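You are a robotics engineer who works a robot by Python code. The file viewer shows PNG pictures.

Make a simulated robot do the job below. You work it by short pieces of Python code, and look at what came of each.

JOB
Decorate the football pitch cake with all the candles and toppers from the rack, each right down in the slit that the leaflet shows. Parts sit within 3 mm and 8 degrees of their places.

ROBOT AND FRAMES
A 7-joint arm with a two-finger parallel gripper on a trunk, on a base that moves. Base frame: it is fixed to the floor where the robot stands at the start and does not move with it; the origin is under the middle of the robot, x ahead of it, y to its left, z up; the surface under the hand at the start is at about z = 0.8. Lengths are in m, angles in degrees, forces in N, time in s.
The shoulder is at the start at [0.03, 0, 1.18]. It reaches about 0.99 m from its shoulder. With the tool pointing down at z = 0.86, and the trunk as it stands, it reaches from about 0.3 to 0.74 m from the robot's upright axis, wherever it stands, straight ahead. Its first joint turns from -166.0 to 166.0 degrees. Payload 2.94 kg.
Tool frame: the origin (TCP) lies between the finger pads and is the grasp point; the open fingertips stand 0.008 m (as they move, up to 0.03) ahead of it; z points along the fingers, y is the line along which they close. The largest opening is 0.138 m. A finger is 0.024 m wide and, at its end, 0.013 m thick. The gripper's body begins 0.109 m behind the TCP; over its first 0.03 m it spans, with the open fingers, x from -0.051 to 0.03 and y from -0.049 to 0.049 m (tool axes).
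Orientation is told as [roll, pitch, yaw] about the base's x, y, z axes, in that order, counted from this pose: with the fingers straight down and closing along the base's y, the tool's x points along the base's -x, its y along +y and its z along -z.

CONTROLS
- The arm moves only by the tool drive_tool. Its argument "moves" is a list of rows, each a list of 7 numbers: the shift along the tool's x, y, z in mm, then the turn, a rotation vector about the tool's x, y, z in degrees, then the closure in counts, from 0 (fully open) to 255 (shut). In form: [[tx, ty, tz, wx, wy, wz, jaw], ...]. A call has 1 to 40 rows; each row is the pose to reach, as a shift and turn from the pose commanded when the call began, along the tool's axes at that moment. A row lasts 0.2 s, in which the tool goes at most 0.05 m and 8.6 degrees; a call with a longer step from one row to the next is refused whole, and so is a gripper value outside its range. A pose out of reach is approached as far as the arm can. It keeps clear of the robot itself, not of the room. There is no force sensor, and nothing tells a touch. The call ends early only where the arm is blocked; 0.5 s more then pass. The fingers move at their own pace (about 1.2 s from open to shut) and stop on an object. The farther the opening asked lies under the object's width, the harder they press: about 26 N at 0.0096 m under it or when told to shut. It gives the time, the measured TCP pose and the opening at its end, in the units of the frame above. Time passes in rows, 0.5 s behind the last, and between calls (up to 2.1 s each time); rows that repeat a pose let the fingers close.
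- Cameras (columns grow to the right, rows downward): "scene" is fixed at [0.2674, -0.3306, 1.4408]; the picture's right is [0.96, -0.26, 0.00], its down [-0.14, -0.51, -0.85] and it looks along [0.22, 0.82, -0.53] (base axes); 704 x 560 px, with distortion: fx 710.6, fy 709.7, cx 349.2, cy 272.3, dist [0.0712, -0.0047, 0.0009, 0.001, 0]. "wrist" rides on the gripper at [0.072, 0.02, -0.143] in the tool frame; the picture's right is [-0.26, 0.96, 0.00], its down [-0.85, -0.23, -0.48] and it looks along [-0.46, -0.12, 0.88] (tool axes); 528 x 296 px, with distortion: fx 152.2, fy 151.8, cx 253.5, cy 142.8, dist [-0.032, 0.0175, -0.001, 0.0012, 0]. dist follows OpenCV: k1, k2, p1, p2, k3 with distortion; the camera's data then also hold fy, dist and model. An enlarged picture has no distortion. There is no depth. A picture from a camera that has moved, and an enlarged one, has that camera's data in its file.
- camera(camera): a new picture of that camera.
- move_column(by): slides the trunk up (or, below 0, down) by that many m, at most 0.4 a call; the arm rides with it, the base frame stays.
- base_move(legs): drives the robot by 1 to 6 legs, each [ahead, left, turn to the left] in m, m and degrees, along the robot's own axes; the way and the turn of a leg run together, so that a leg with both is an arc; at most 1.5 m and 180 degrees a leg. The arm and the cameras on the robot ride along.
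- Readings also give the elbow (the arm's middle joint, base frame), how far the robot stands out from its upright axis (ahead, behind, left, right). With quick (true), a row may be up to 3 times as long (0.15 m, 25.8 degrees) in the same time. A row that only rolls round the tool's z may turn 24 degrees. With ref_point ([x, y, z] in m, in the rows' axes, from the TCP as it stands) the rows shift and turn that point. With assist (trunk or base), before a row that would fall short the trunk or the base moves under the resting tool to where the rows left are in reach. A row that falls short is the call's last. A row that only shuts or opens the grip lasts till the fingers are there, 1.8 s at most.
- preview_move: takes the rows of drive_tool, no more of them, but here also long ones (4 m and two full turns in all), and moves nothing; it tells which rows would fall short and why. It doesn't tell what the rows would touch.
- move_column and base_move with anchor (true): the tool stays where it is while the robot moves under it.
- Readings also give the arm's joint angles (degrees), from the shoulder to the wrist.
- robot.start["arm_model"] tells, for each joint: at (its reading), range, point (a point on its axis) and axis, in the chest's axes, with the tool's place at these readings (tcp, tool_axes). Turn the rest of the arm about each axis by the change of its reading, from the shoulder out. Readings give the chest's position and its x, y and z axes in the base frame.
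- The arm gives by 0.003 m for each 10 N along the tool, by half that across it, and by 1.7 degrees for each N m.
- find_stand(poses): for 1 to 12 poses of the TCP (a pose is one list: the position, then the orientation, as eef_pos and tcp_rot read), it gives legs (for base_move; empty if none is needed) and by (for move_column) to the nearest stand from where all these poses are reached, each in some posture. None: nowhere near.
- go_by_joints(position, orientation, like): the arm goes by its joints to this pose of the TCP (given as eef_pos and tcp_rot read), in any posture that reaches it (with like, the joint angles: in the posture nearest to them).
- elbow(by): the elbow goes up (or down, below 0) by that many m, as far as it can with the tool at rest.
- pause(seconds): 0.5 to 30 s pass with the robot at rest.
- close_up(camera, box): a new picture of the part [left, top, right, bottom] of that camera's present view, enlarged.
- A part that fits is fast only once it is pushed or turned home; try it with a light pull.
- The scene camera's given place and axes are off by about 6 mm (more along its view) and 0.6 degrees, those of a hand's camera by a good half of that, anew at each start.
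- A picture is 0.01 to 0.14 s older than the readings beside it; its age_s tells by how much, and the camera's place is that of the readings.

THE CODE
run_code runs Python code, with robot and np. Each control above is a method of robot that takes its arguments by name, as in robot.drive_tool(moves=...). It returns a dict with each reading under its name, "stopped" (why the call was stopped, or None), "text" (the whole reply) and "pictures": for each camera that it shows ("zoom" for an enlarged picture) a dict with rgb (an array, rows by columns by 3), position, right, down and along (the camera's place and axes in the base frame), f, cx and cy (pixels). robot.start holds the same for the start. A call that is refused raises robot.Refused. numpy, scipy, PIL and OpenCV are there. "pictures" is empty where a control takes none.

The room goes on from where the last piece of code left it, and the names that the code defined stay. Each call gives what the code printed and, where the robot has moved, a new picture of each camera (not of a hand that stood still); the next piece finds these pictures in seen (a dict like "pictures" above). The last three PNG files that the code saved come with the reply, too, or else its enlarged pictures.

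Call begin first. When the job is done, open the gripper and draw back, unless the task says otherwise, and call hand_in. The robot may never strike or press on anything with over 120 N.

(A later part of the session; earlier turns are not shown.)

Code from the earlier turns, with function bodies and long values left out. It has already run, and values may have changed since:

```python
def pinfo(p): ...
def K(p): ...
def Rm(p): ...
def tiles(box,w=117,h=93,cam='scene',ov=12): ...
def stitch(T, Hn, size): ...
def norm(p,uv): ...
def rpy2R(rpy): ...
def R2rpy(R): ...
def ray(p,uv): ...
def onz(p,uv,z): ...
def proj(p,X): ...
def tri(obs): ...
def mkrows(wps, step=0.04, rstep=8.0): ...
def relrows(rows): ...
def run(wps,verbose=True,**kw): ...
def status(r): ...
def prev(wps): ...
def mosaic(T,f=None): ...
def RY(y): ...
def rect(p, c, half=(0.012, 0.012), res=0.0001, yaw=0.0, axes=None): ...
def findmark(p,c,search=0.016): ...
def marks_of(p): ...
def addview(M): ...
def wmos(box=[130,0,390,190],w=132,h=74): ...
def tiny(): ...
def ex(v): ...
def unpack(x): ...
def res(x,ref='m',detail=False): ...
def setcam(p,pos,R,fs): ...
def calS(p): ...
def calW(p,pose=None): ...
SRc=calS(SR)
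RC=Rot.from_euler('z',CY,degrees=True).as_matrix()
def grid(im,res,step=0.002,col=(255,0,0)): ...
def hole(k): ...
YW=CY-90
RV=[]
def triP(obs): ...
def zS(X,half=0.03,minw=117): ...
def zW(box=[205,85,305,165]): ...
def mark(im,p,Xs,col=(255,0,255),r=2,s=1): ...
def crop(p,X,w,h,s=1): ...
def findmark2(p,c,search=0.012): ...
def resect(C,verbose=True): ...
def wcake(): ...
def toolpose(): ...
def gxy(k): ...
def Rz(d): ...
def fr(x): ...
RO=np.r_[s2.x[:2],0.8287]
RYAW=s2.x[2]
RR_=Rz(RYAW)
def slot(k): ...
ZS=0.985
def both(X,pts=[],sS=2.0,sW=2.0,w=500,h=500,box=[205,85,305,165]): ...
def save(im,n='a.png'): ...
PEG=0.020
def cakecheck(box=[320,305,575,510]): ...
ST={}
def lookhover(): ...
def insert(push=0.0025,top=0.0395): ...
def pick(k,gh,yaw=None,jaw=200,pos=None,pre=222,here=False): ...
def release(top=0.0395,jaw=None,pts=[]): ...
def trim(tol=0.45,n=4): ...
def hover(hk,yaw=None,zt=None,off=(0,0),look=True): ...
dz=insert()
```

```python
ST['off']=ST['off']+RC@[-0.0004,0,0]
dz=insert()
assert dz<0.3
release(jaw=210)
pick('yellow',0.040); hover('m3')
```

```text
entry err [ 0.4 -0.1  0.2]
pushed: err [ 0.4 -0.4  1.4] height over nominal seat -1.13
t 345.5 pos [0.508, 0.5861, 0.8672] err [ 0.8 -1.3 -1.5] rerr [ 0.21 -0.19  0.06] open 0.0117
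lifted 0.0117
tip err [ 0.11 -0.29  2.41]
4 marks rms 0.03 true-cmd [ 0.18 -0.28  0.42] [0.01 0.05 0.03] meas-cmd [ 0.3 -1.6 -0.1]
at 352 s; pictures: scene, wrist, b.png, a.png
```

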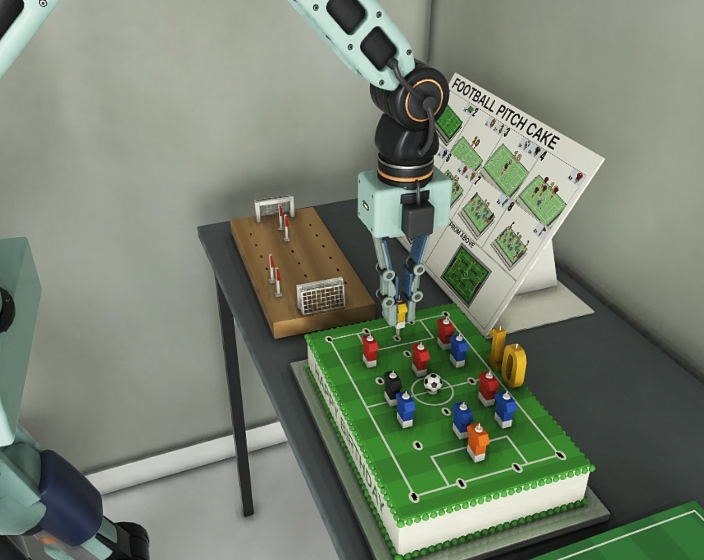

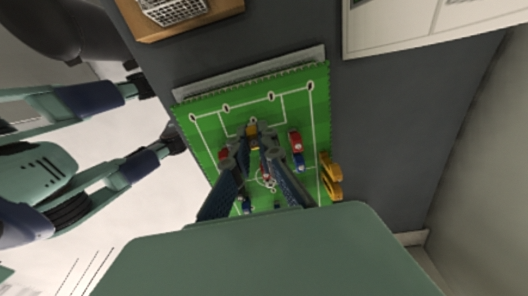

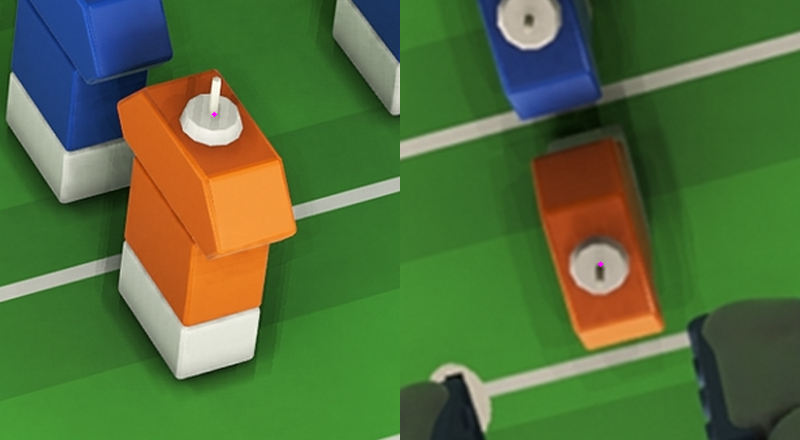

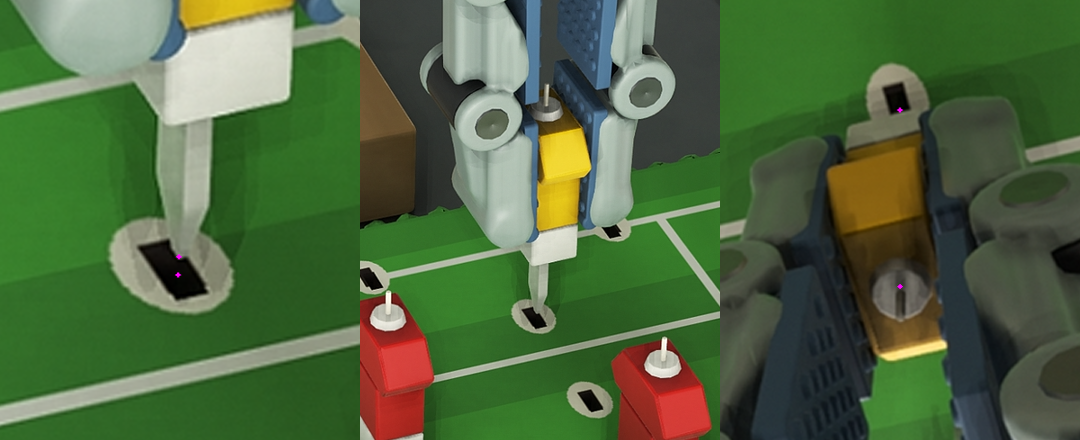

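```python
ST['off']=ST['off']+RC@[-0.0003,0,0]
dz=insert()
assert dz<0.3
release(jaw=210)
print(triP([(SRc,(444,606)),(RV[1],(459,650))]),triP([(SRc,(695,563)),(RV[1],(661,603))]))
print(triP([(SRc,(192,102)),(RV[3],(360,322))]),triP([(SRc,(400,73)),(RV[3],(601,249))]))
pg=RO+RR_@[0,-0.145,0]
run([dict(jaw=85),dict(p=[pg[0],pg[1]-0.05,ZS],R=RY(RYAW-90)),dict(p=pg+[0,-0.05,0.12],step=0.02,hold=2)])
G1=zW([195,40,335,125]); GS=zS(pg+[0,0,0.02])
a=rect(G1,pg+[0,0,0.036],half=(0.03,0.05),res=0.00016,yaw=RYAW)[0]; b=rect(GS,pg+[0,0,0.036],half=(0.03,0.05),res=0.00016,yaw=RYAW)[0]
save(np.hstack([grid(a,0.00016,0.004),grid(b,0.00016,0.004)]))
```

```text
entry err [ 0.5 -0.1  0.1]
pushed: err [ 0.2 -0.4  1.4] height over nominal seat -1.1
(array([0.4231, 0.5389, 0.8694]), [0.1, 0.1]) (array([0.4873, 0.5423, 0.8691]), [0.55, 0.55])
(array([0.4043, 0.8294, 0.8696]), [0.21, 0.21]) (array([0.4684, 0.8339, 0.8689]), [0.56, 0.56])
t 361.9 pos [0.4544, 0.4913, 0.9488] err [-0.6 -0.1  0.1] rerr [-0.1  -0.01 -0.04] open 0.0919
at 362 s; pictures: scene, wrist, b.png, a.png
```

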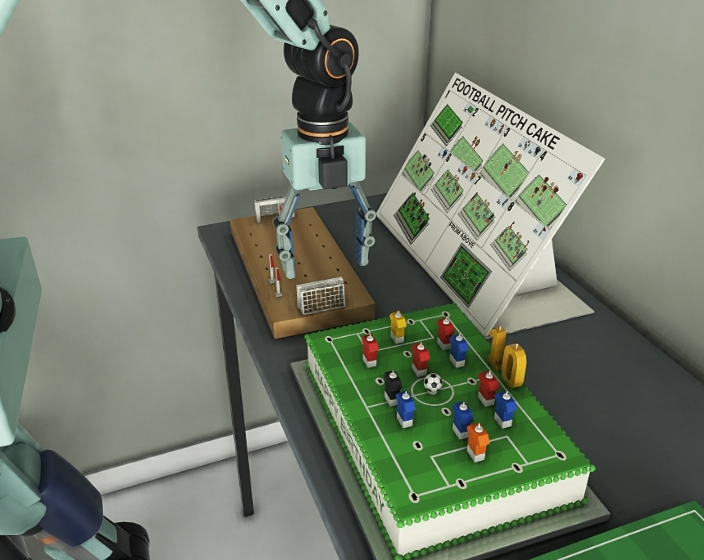

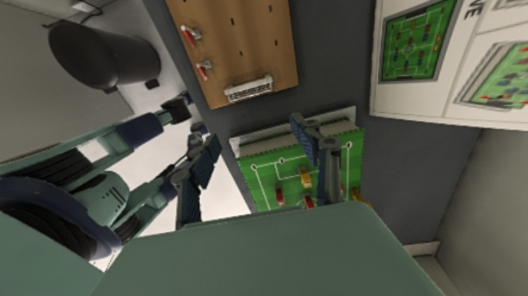

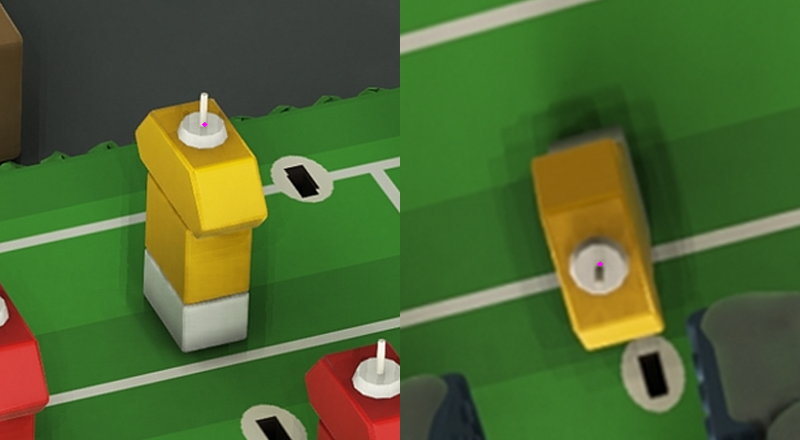

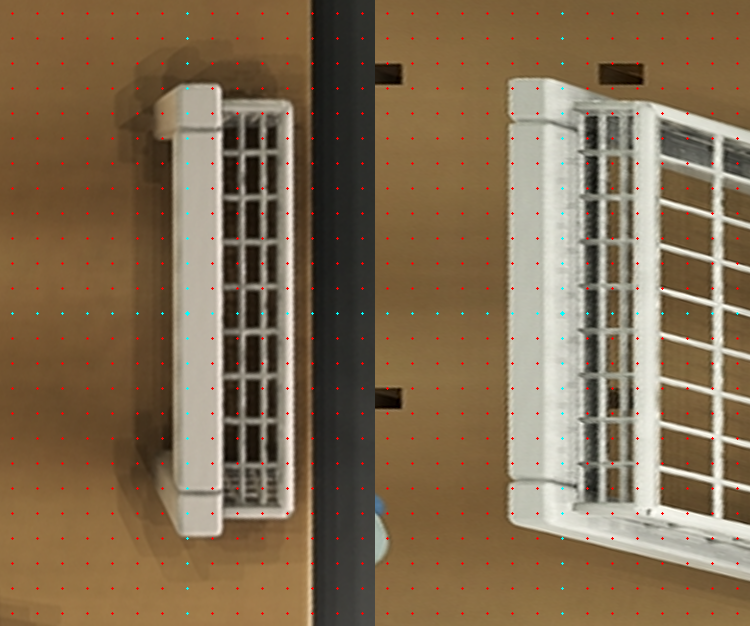

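```python
pg=RO+RR_@[0.0001,-0.146,0]
a=rect(G1,pg+[0,0,0.040],half=(0.02,0.042),res=0.00016,yaw=RYAW)[0]; b=rect(GS,pg+[0,0,0.040],half=(0.02,0.042),res=0.00016,yaw=RYAW)[0]
save(np.hstack([grid(a,0.00016,0.004),grid(b,0.00016,0.004)]),'b.png')
gh=0.039
run([dict(p=pg+[0,0,0.12],step=0.02,hold=1),dict(p=pg+[0,0,gh+0.01],step=0.015),dict(p=pg+[0,0,gh],step=0.005,hold=1)])
r=run([dict(jaw=114),dict(jaw=150,hold=2)])
im,a,b=both(pg+[0,0,0.025],[],sS=1.3,sW=0.9,w=560,h=420,box=[185,80,325,159]); save(im)
```

```text
t 364.6 pos [0.4557, 0.5395, 0.8664] err [ 0.5 -1.  -1.3] rerr [-0.11  0.09 -0.04] open 0.0919
t 366.0 pos [0.4556, 0.5396, 0.8666] err [ 0.4 -0.9 -1.1] rerr [-0.1  -0.01 -0.04] open 0.0709
at 366 s; pictures: scene, wrist, b.png, a.png
```

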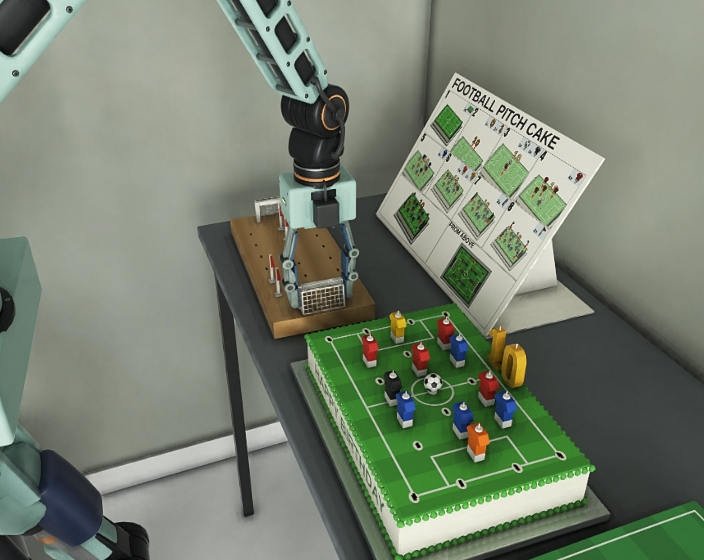

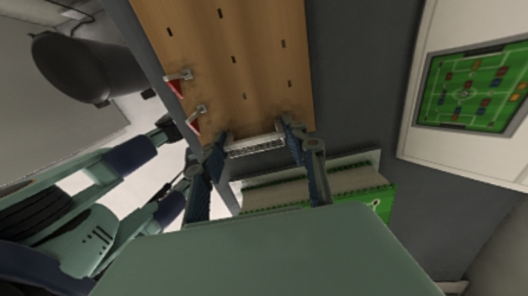

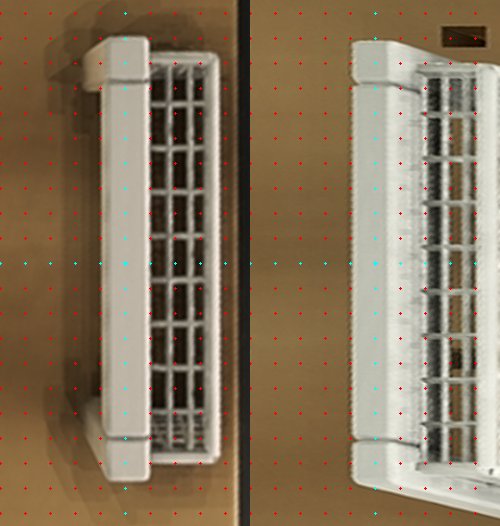

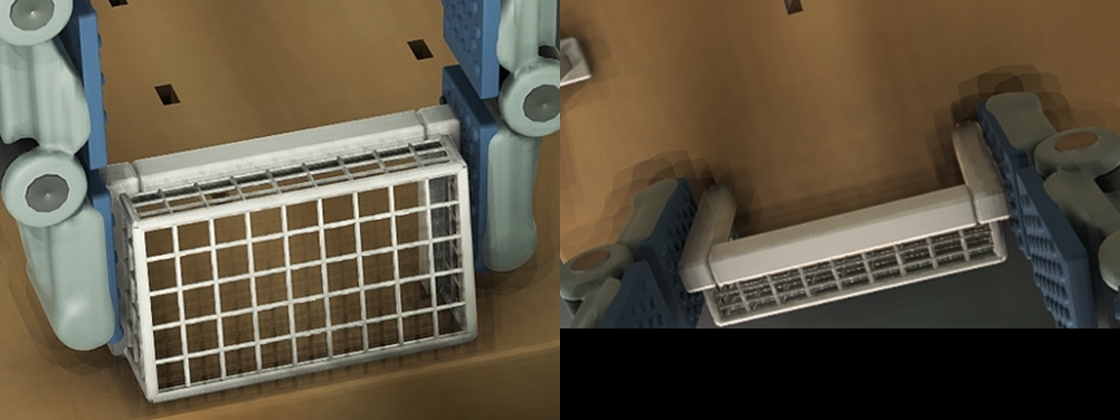

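```python
ST.update(k='goalR',gh=gh,jaw=100)
r=run([dict(p=pg+[0,0,gh+0.022],step=0.003),dict(p=[pg[0],pg[1],ZS+0.01],step=0.02)])
def wcake(): return calW(mosaic(tiles([140,0,370,160],w=170,h=95,cam='wrist',ov=20),f=600))
hover('gR',look=False)
def lookgoal():
    h=ST['h']; hs=[h+RC@[sx*0.03203,0,0] for sx in(-1,1)]
    z=zS(h+[0,0,0.015]); ims=[]
    for x in hs:
        a=crop(z,x+[0,0,0.006],330,400,2.0); ims.append(mark(a['rgb'].copy(),a,[x,x+[0,0,0.002]]))
    w=zW([200,85,310,147])
    for x in hs:
        a=crop(w,x+[0,0,0.006],260,400,2.5); ims.append(mark(a['rgb'].copy(),a,[x,x+[0,0,0.002]],r=1))
    save(np.hstack(ims))
lookgoal()
```

```text
t 369.3 pos [0.4578, 0.5398, 0.9954] err [ 2.6 -0.7  0.4] rerr [ 0.    0.   -0.14] open 0.0709
tip err [ 0.35 -0.24  3.12]
at 374 s; pictures: scene, wrist, a.png
```

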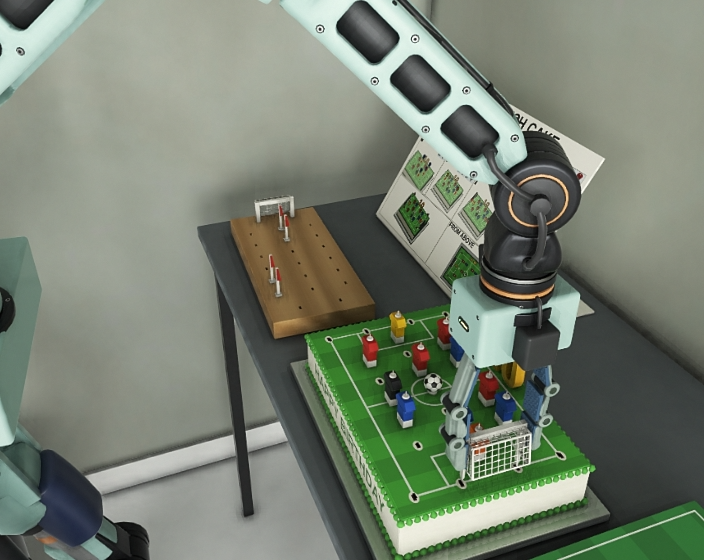

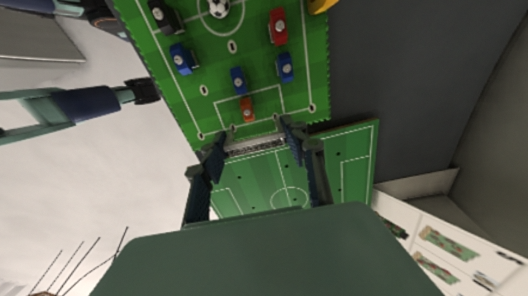

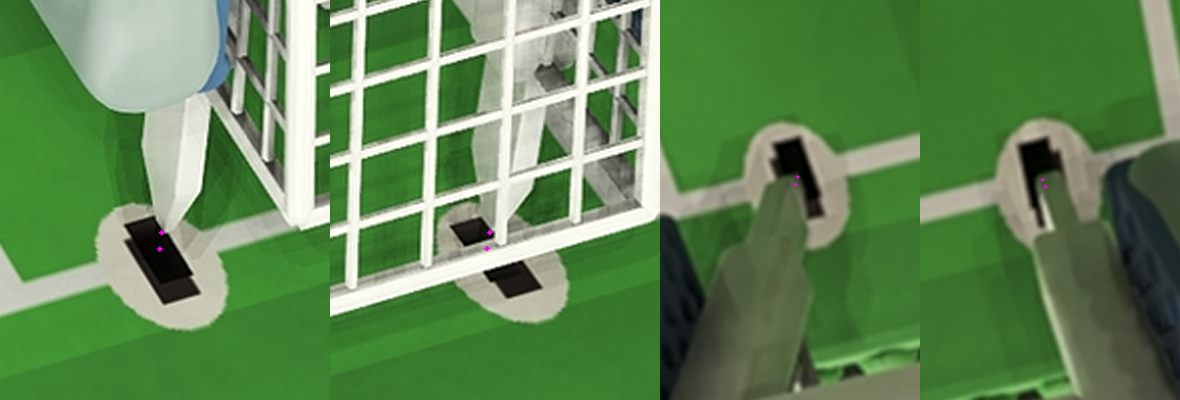

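```python
ST['off']=ST['off']+RC@[-0.0005,0,0]
dz=insert(push=0.003)
h=ST['h']
im,a,b=both(h+[0,0,0.012],[h+RC@[sx*0.0355,sy*0.0035,0] for sx in(-1,1) for sy in (-1,1)],sS=1.0,sW=1.1,w=600,h=420,box=[195,85,315,152]); save(im)
```

```text
entry err [0.4 0.1 0.6]
pushed: err [0.6 0.  2. ] height over nominal seat -1.05
at 378 s; pictures: scene, wrist, a.png
```

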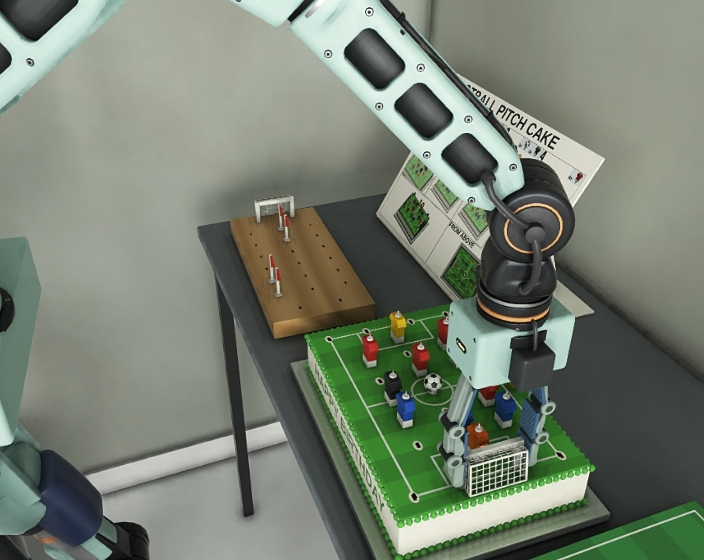

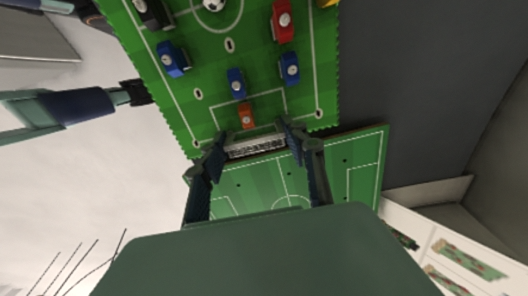

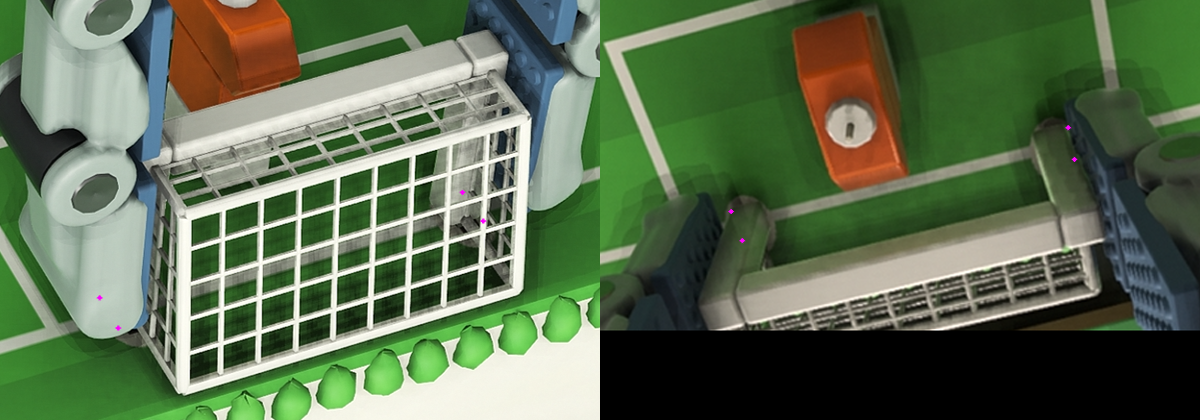

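```python
release(top=0.040,pts=[h+RC@[sx*0.032,0,0.040] for sx in(-1,1)])
pg=RO+RR_@[0.0001,0.146,0]
run([dict(jaw=90),dict(p=[pg[0],pg[1],ZS+0.015],R=RY(RYAW-90)),dict(p=pg+[0,0,0.11],step=0.02,hold=2)])
G1=zW([195,80,325,153]); GS=zS(pg+[0,0,0.02])
a=rect(G1,pg+[0,0,0.040],half=(0.02,0.042),res=0.00016,yaw=RYAW)[0]; b=rect(GS,pg+[0,0,0.040],half=(0.02,0.042),res=0.00016,yaw=RYAW)[0]
save(np.hstack([grid(a,0.00016,0.004),grid(b,0.00016,0.004)]))
```

```text
t 386.2 pos [0.4374, 0.8326, 0.938] err [ 1.2  0.8 -0.7] rerr [-0.19 -0.11 -0.04] open 0.0888
at 386 s; pictures: scene, wrist, b.png, a.png
```

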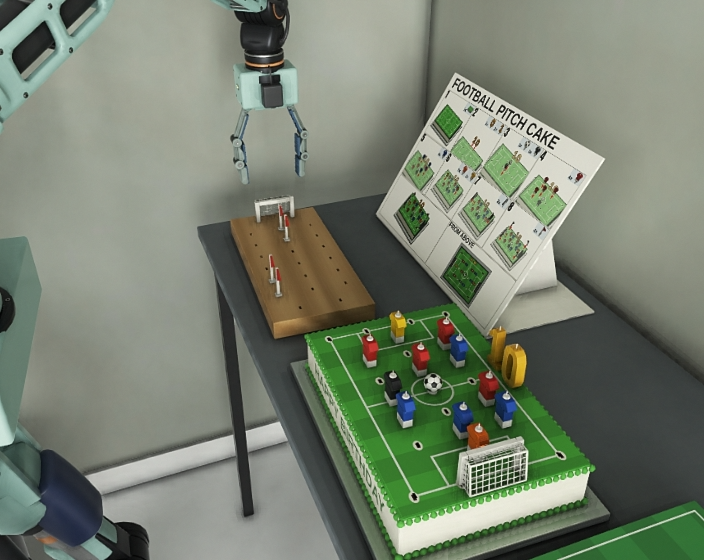

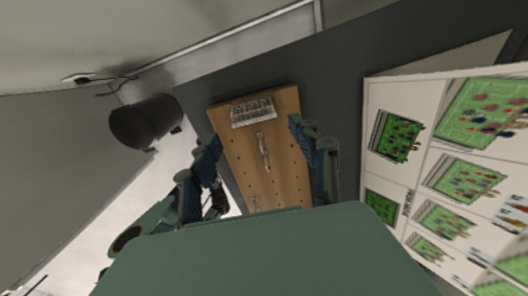

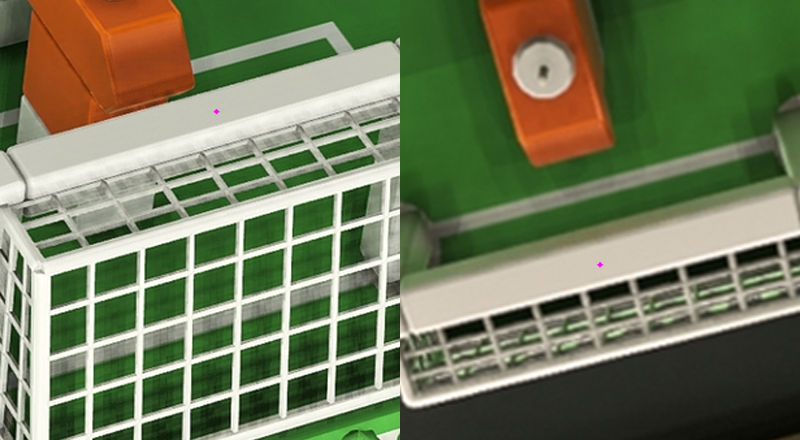

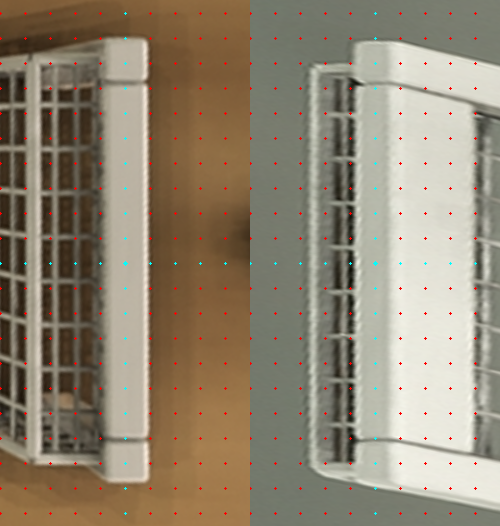

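```python
gh=0.039
run([dict(p=pg+[0,0,gh+0.01],step=0.015),dict(p=pg+[0,0,gh],step=0.005,hold=1)])
r=run([dict(jaw=114),dict(jaw=150,hold=2)])
assert abs(r['opening']-0.071)<0.002
ST.update(k='goalL',gh=gh,jaw=100)
r=run([dict(p=pg+[0,0,gh+0.022],step=0.003),dict(p=[pg[0],pg[1],ZS+0.01],step=0.02)])
hover('gL',look=False); lookgoal()
```

```text
t 387.9 pos [0.4364, 0.8325, 0.8668] err [ 0.2  0.7 -0.9] rerr [-0.29 -0.12 -0.04] open 0.0888
t 389.3 pos [0.4366, 0.8329, 0.8672] err [ 0.4  1.1 -0.5] rerr [-0.19 -0.11 -0.04] open 0.0709
t 392.6 pos [0.4372, 0.8314, 0.9952] err [ 1.  -0.4  0.2] rerr [-0.29 -0.12 -0.04] open 0.0709
tip err [ 0.37 -0.2   1.75]
at 398 s; pictures: scene, wrist, a.png
```

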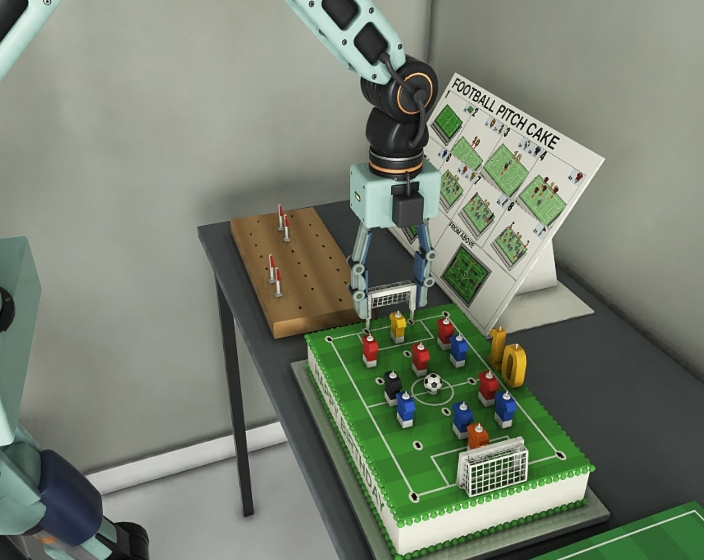

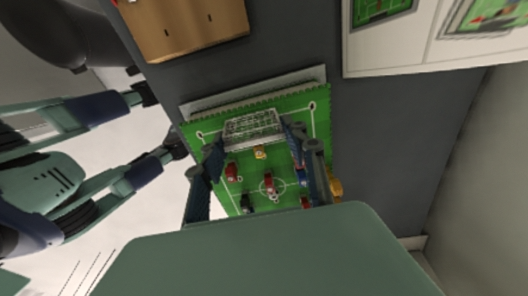

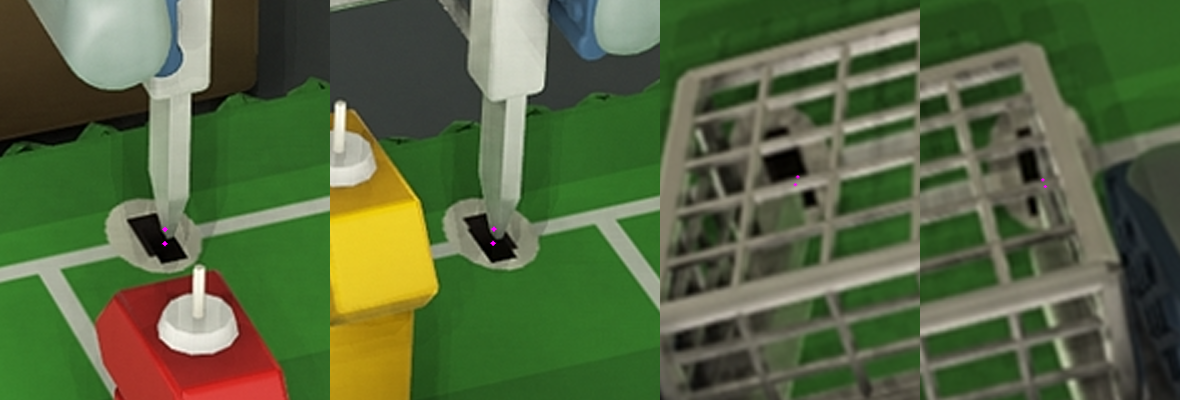

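```python
ST['off']=ST['off']+RC@[-0.0005,0.0003,0]
dz=insert(push=0.003); h=ST['h']
assert dz<0.5
release(top=0.040,pts=[h+RC@[sx*0.032,0,0.040] for sx in(-1,1)])
p=slot('flagA')
run([dict(jaw=215),dict(p=[p[0],p[1],ZS+0.015],R=RY(RYAW-90)),dict(p=p+[0,0,0.10],step=0.02,hold=2)])
im,a,b=both(p+[0,-0.005,0.03],[p+[0,0,0.05],p+[0,0,0.002]],sS=2,sW=2.2,box=[205,90,305,146]); save(im)
```

```text
entry err [ 0.4  0.  -0.3]
pushed: err [ 0.8 -0.2  2.2] height over nominal seat -0.83
t 408.1 pos [0.3972, 0.5786, 0.929] err [-0.2 -1.7  0.3] rerr [-0.18 -0.31 -0.14] open 0.0215
at 408 s; pictures: scene, wrist, b.png, a.png
```

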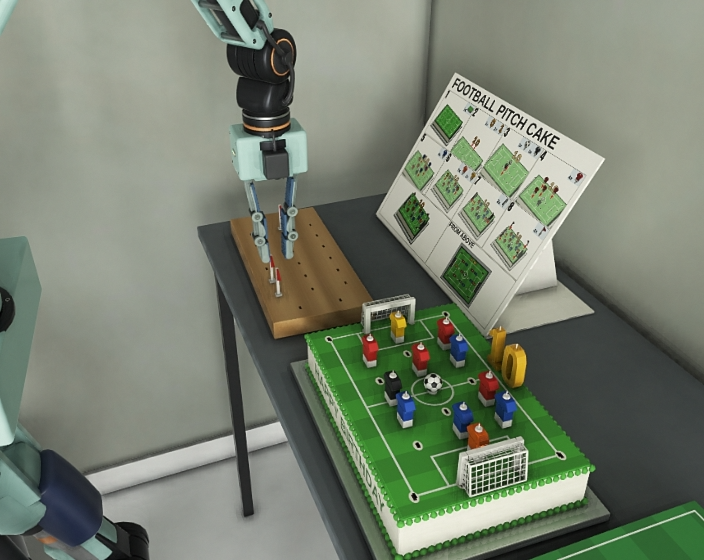

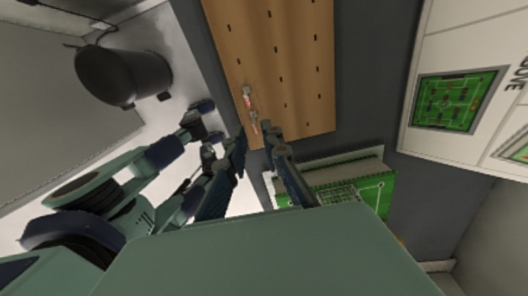

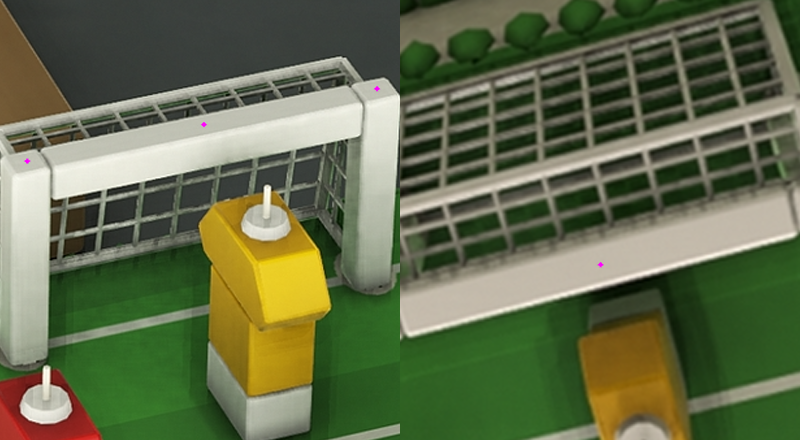

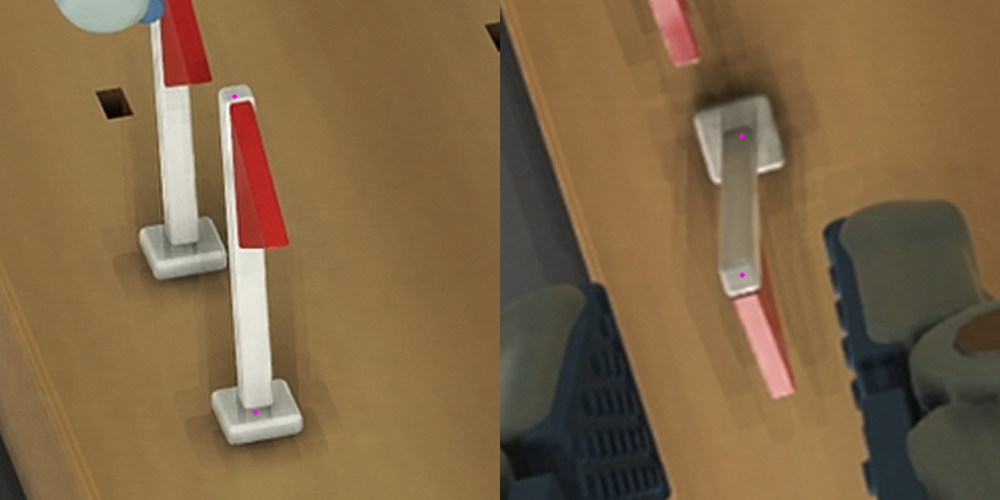

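```python
pick('flagA',0.044,jaw=215,pre=238,here=True); hover('cFL')
```

```text
t 411.3 pos [0.3982, 0.5811, 0.8727] err [0.8 0.8 0. ] rerr [-0.18 -0.31 -0.14] open 0.004
lifted 0.004
tip err [0.35 0.   1.78]
at 418 s; pictures: scene, wrist, a.png
```

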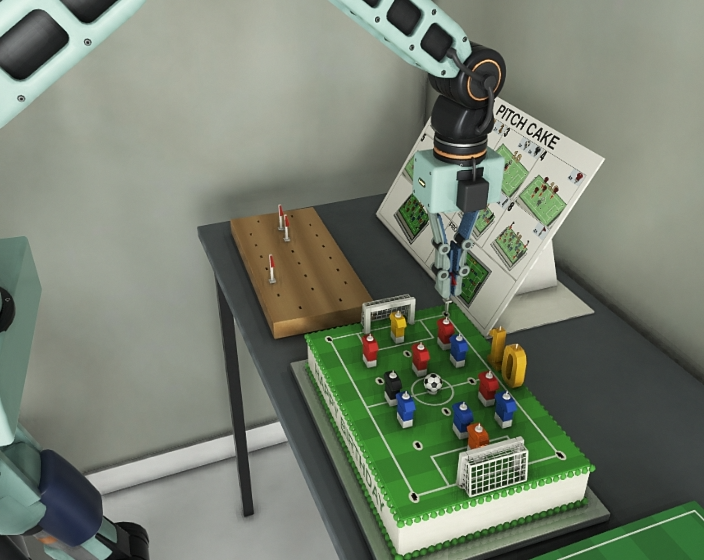

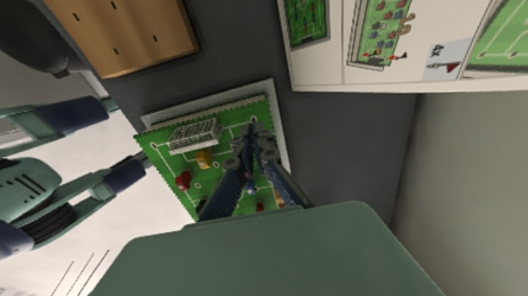

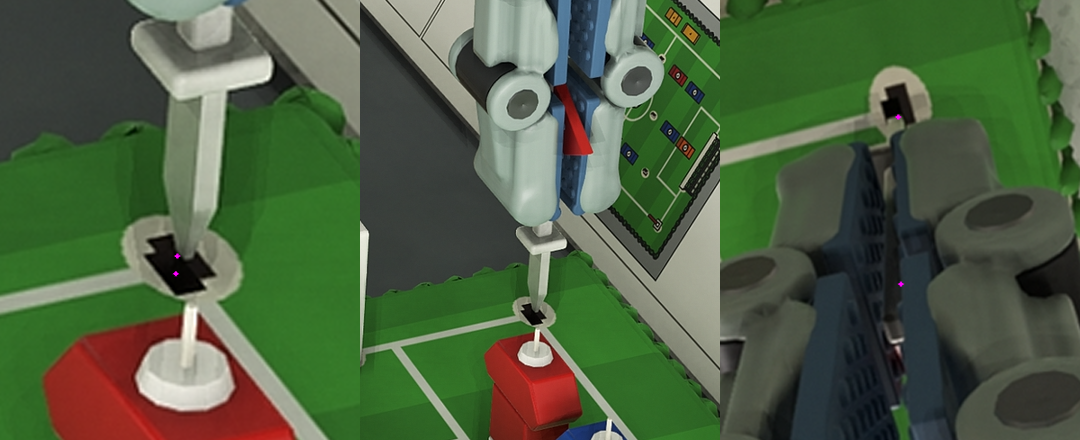

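```python
def nudge(dx,dy,dz=0.002):
    ST['off']=ST['off']+RC@[dx/1000,dy/1000,0]; h=ST['h']
    run([dict(p=h+ST['off']+[0,0,ST['gh']+PEG+dz],hold=1)])
    z=zS(h+[0,0,0.025]); a=crop(z,h+[0,0,0.006],360,440,2.5)
    return mark(a['rgb'].copy(),a,[h,h+[0,0,0.002]])
i1=nudge(-0.7,0); save(i1)
```

```text
t 418.8 pos [0.6031, 0.4088, 0.937] err [-0.7 -1.2 -0.3] rerr [0.09 0.11 0.03] open 0.004
at 419 s; pictures: scene, wrist, a.png
```

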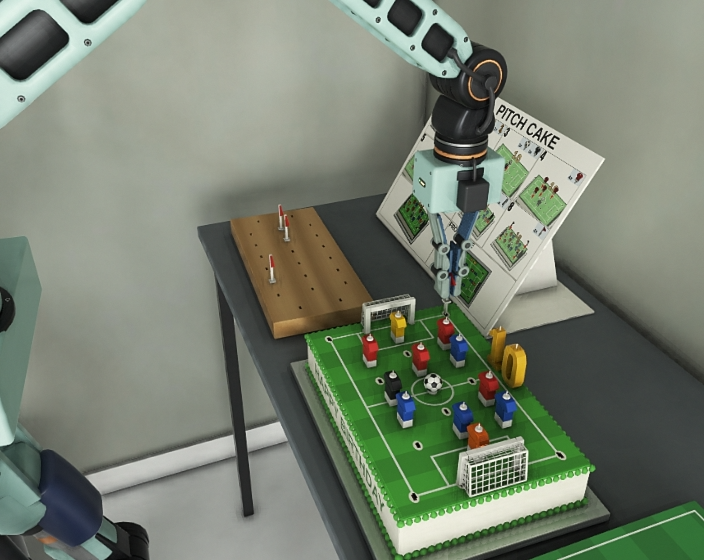

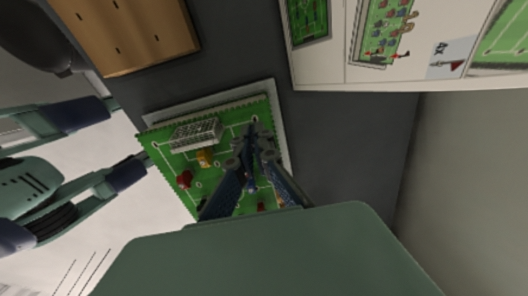

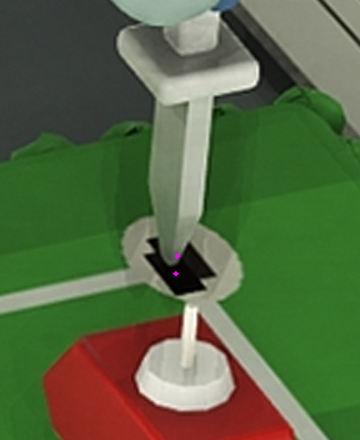

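```python
def look(half=False):
    h=ST['h']; z=zS(h+[0,0,0.025]); a=crop(z,h+[0,0,0.006],360,400,2.2)
    return mark(a['rgb'].copy(),a,[h+RC@[sx*0.005,-0.005,0] for sx in(-1,1)])
def down(dz,step=0.002):
    run([dict(p=ST['h']+ST['off']+[0,0,ST['gh']+dz],step=step,hold=1)]); return look()
ST['off']=ST['off']+RC@[0.0003,0.0002,0]
save(np.hstack([down(0.017),down(0.012)]))
```

```text
t 419.6 pos [0.6048, 0.4093, 0.9321] err [ 0.7 -1.  -0.2] rerr [0.1  0.01 0.03] open 0.004
t 420.5 pos [0.6059, 0.41, 0.9264] err [ 1.8 -0.3 -0.9] rerr [0.1  0.01 0.03] open 0.004
at 421 s; pictures: scene, wrist, a.png
```

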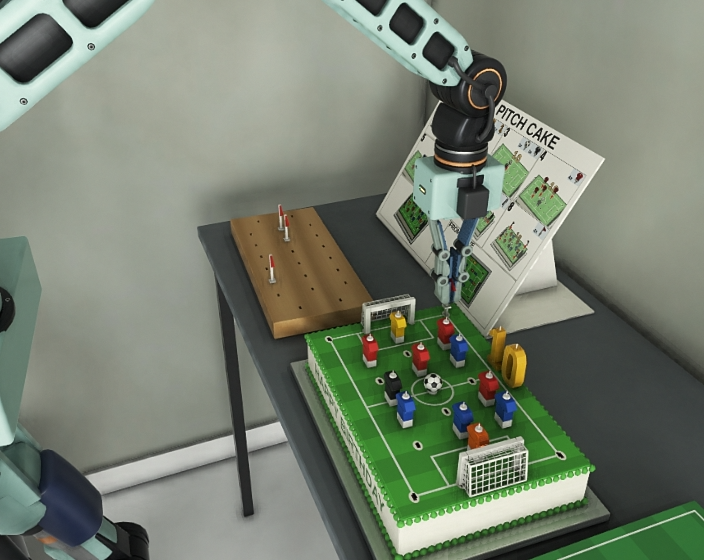

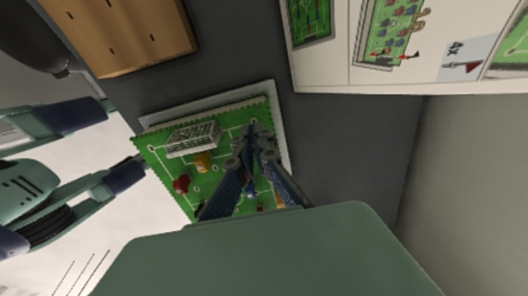

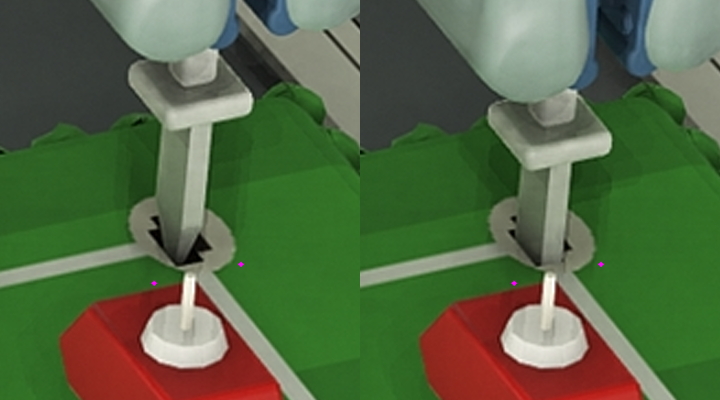

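```python
i=[down(0.002,0.003),down(-0.0015),down(-0.003)]
release(top=0.05,jaw=225)
save(np.hstack(i+[look()]))
```

```text
t 421.6 pos [0.6053, 0.411, 0.9158] err [ 1.2  0.7 -1.5] rerr [0.09 0.11 0.03] open 0.004
t 422.3 pos [0.6035, 0.4102, 0.9131] err [-0.6 -0.1 -0.7] rerr [0.09 0.11 0.03] open 0.004
t 423.1 pos [0.6056, 0.4097, 0.9127] err [ 1.5 -0.6  0.4] rerr [0.1  0.01 0.03] open 0.004
at 426 s; pictures: scene, wrist, b.png, a.png
```

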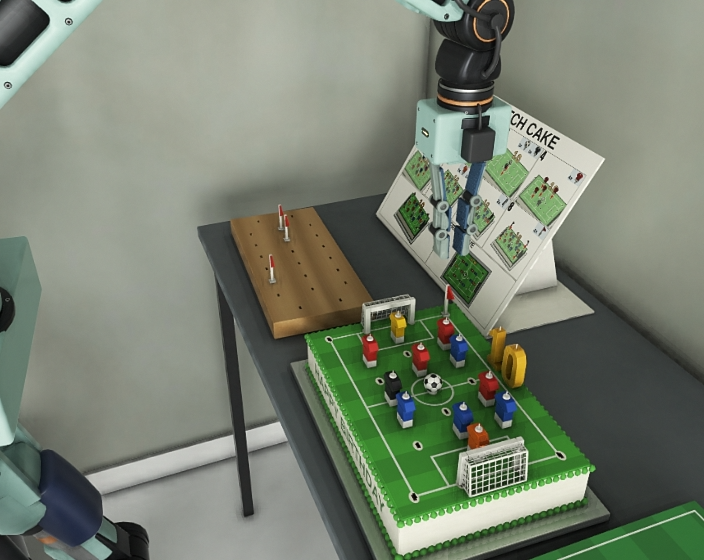

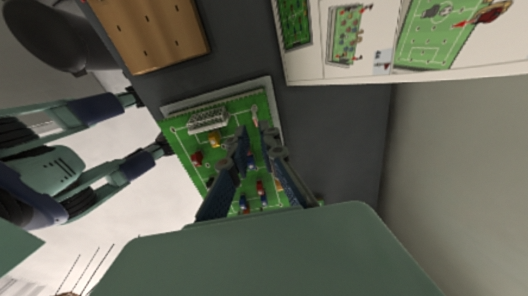

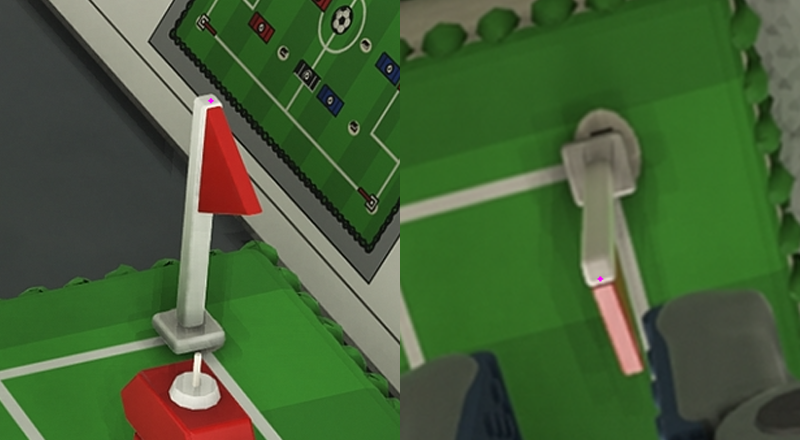

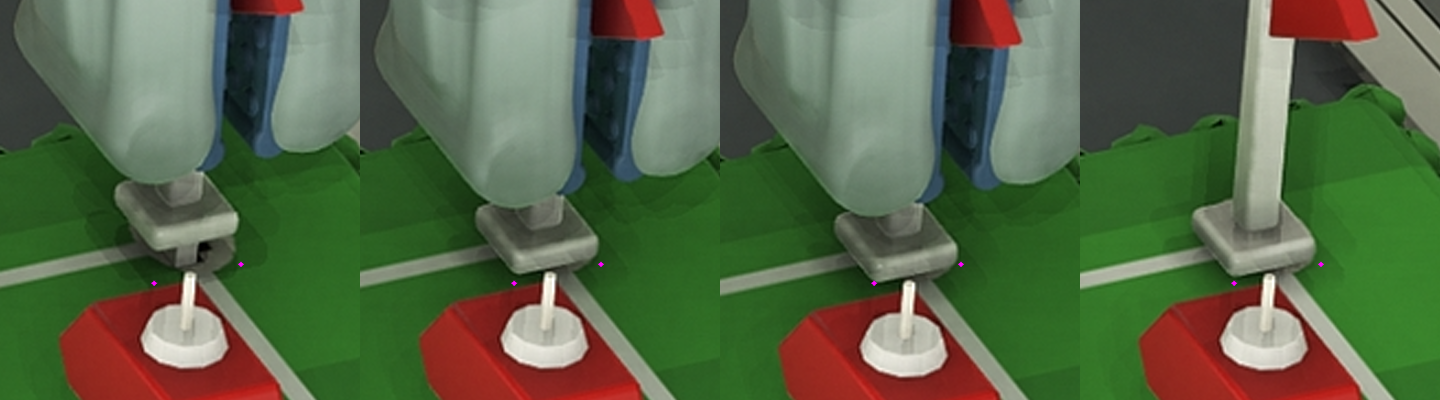

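```python
pick('flagB',0.044,jaw=215,pre=238); hover('cNL',off=(-0.0003,0))
```

```text
t 431.9 pos [0.3959, 0.6205, 0.8732] err [ 1.2 -0.7  0.5] rerr [-0.19 -0.21 -0.04] open 0.0043
lifted 0.0043
tip err [0.28 0.14 2.11]
at 438 s; pictures: scene, wrist, a.png
```

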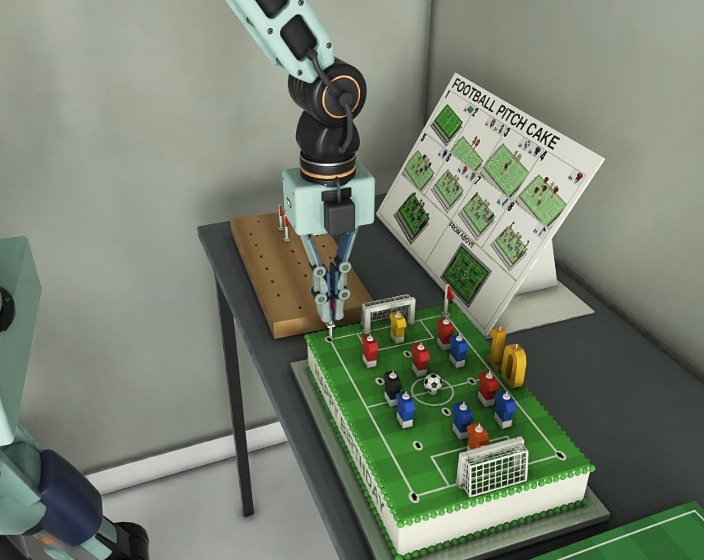

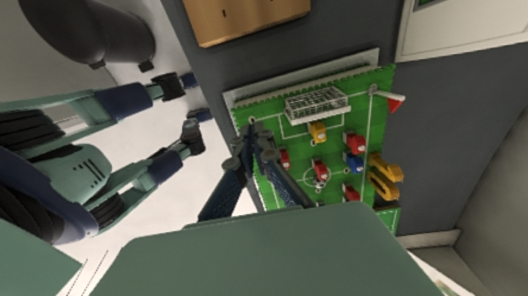

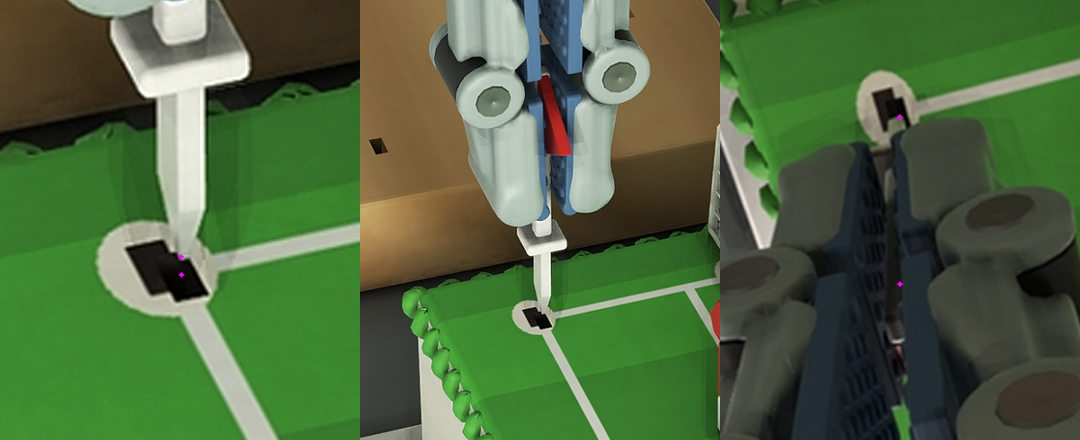

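```python
i=[down(0.013),down(0.002,0.003),down(-0.003,0.0015)]
release(top=0.05,jaw=225)
p=slot('flagC')
run([dict(jaw=215),dict(p=[0.44,0.58,ZS+0.02],R=RY(RYAW),rstep=12),dict(p=[p[0],p[1],ZS],R=RY(RYAW+90),rstep=12),dict(p=p+[0,0,0.10],step=0.02,hold=2)],rstep=8) if False else run([dict(jaw=215),dict(p=[0.44,0.58,ZS+0.02],R=RY(RYAW)),dict(p=[p[0],p[1],ZS],R=RY(RYAW+90)),dict(p=p+[0,0,0.10],step=0.02,hold=2)])
im,a,b=both(p+[0,-0.005,0.03],[p+[0,0,0.05],p+[0,0,0.002]],sS=1.6,sW=1.8,w=400,h=400,box=[205,90,305,146]); save(np.hstack([i[0],i[2],im]))
```

```text
t 439.5 pos [0.438, 0.3968, 0.9277] err [ 1.4  0.4 -0.7] rerr [-0.12  0.29 -0.37] open 0.0043
t 440.6 pos [0.4368, 0.3967, 0.9159] err [ 0.2  0.3 -1.5] rerr [-0.12  0.29 -0.37] open 0.0043
t 441.7 pos [0.438, 0.3963, 0.9139] err [ 1.4 -0.1  1.5] rerr [-0.11  0.09  0.13] open 0.0043
t 451.7 pos [0.4418, 0.7473, 0.9281] err [ 0.2 -0.2 -0.6] rerr [-0.19 -0.11 -0.04] open 0.0221
at 452 s; pictures: scene, wrist, b.png, a.png
```

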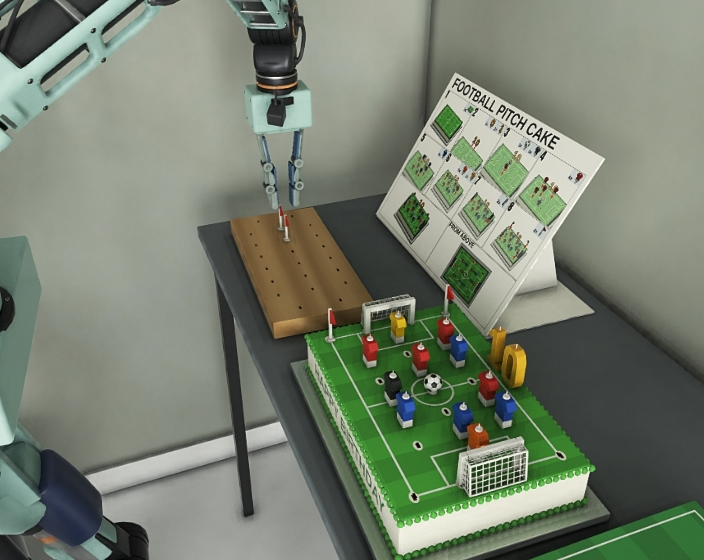

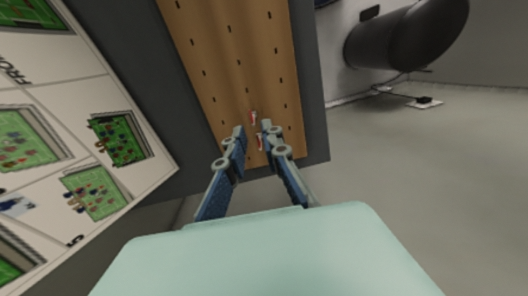

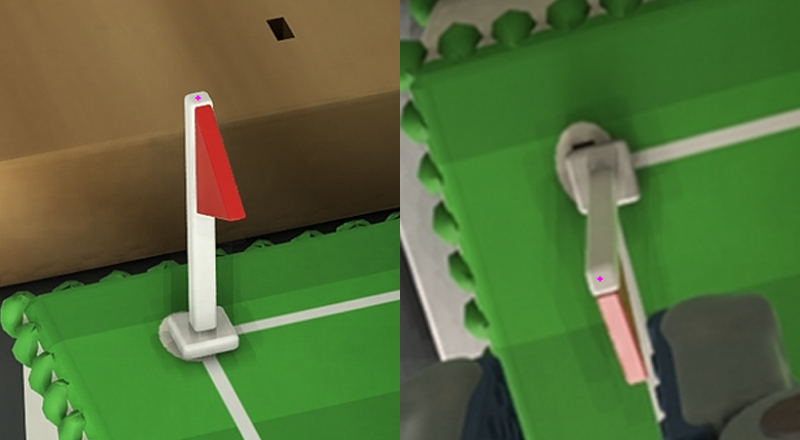

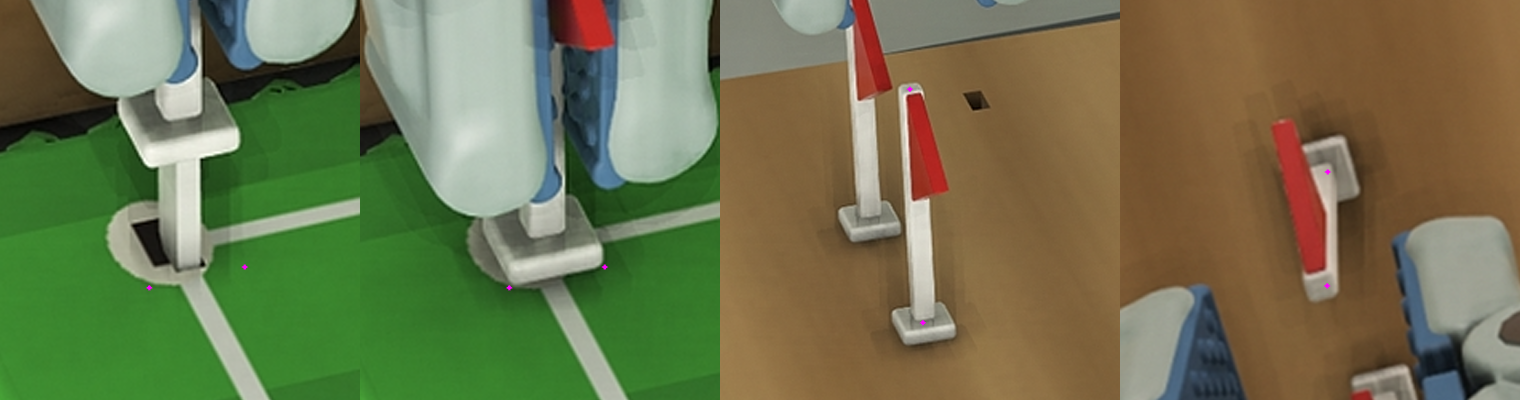

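```python
pick('flagC',0.044,jaw=215,pre=238,here=True)
run([dict(p=[0.46,0.55,ZS+0.025],R=RY(RYAW)),dict(p=[0.53,0.35,ZS+0.025],R=RY(YW))])
hover('cFR',off=(-0.0003,0))
```

```text
t 455.2 pos [0.4419, 0.7488, 0.8712] err [ 0.3  1.3 -1.5] rerr [-0.19 -0.21 -0.04] open 0.0037
lifted 0.0037
t 463.5 pos [0.532, 0.3501, 1.0088] err [ 2.   0.1 -1.2] rerr [ 0.1   0.01 -0.17] open 0.0037
tip err [ 0.47 -0.51  2.26]
tip err [ 0.23 -0.36  2.05]
3 marks rms 0.09 true-cmd [ 0.92 -0.6   0.08] [-0.    0.03 -0.06] meas-cmd [ 0.5 -0.8  0.2]
at 468 s; pictures: scene, wrist, a.png
```

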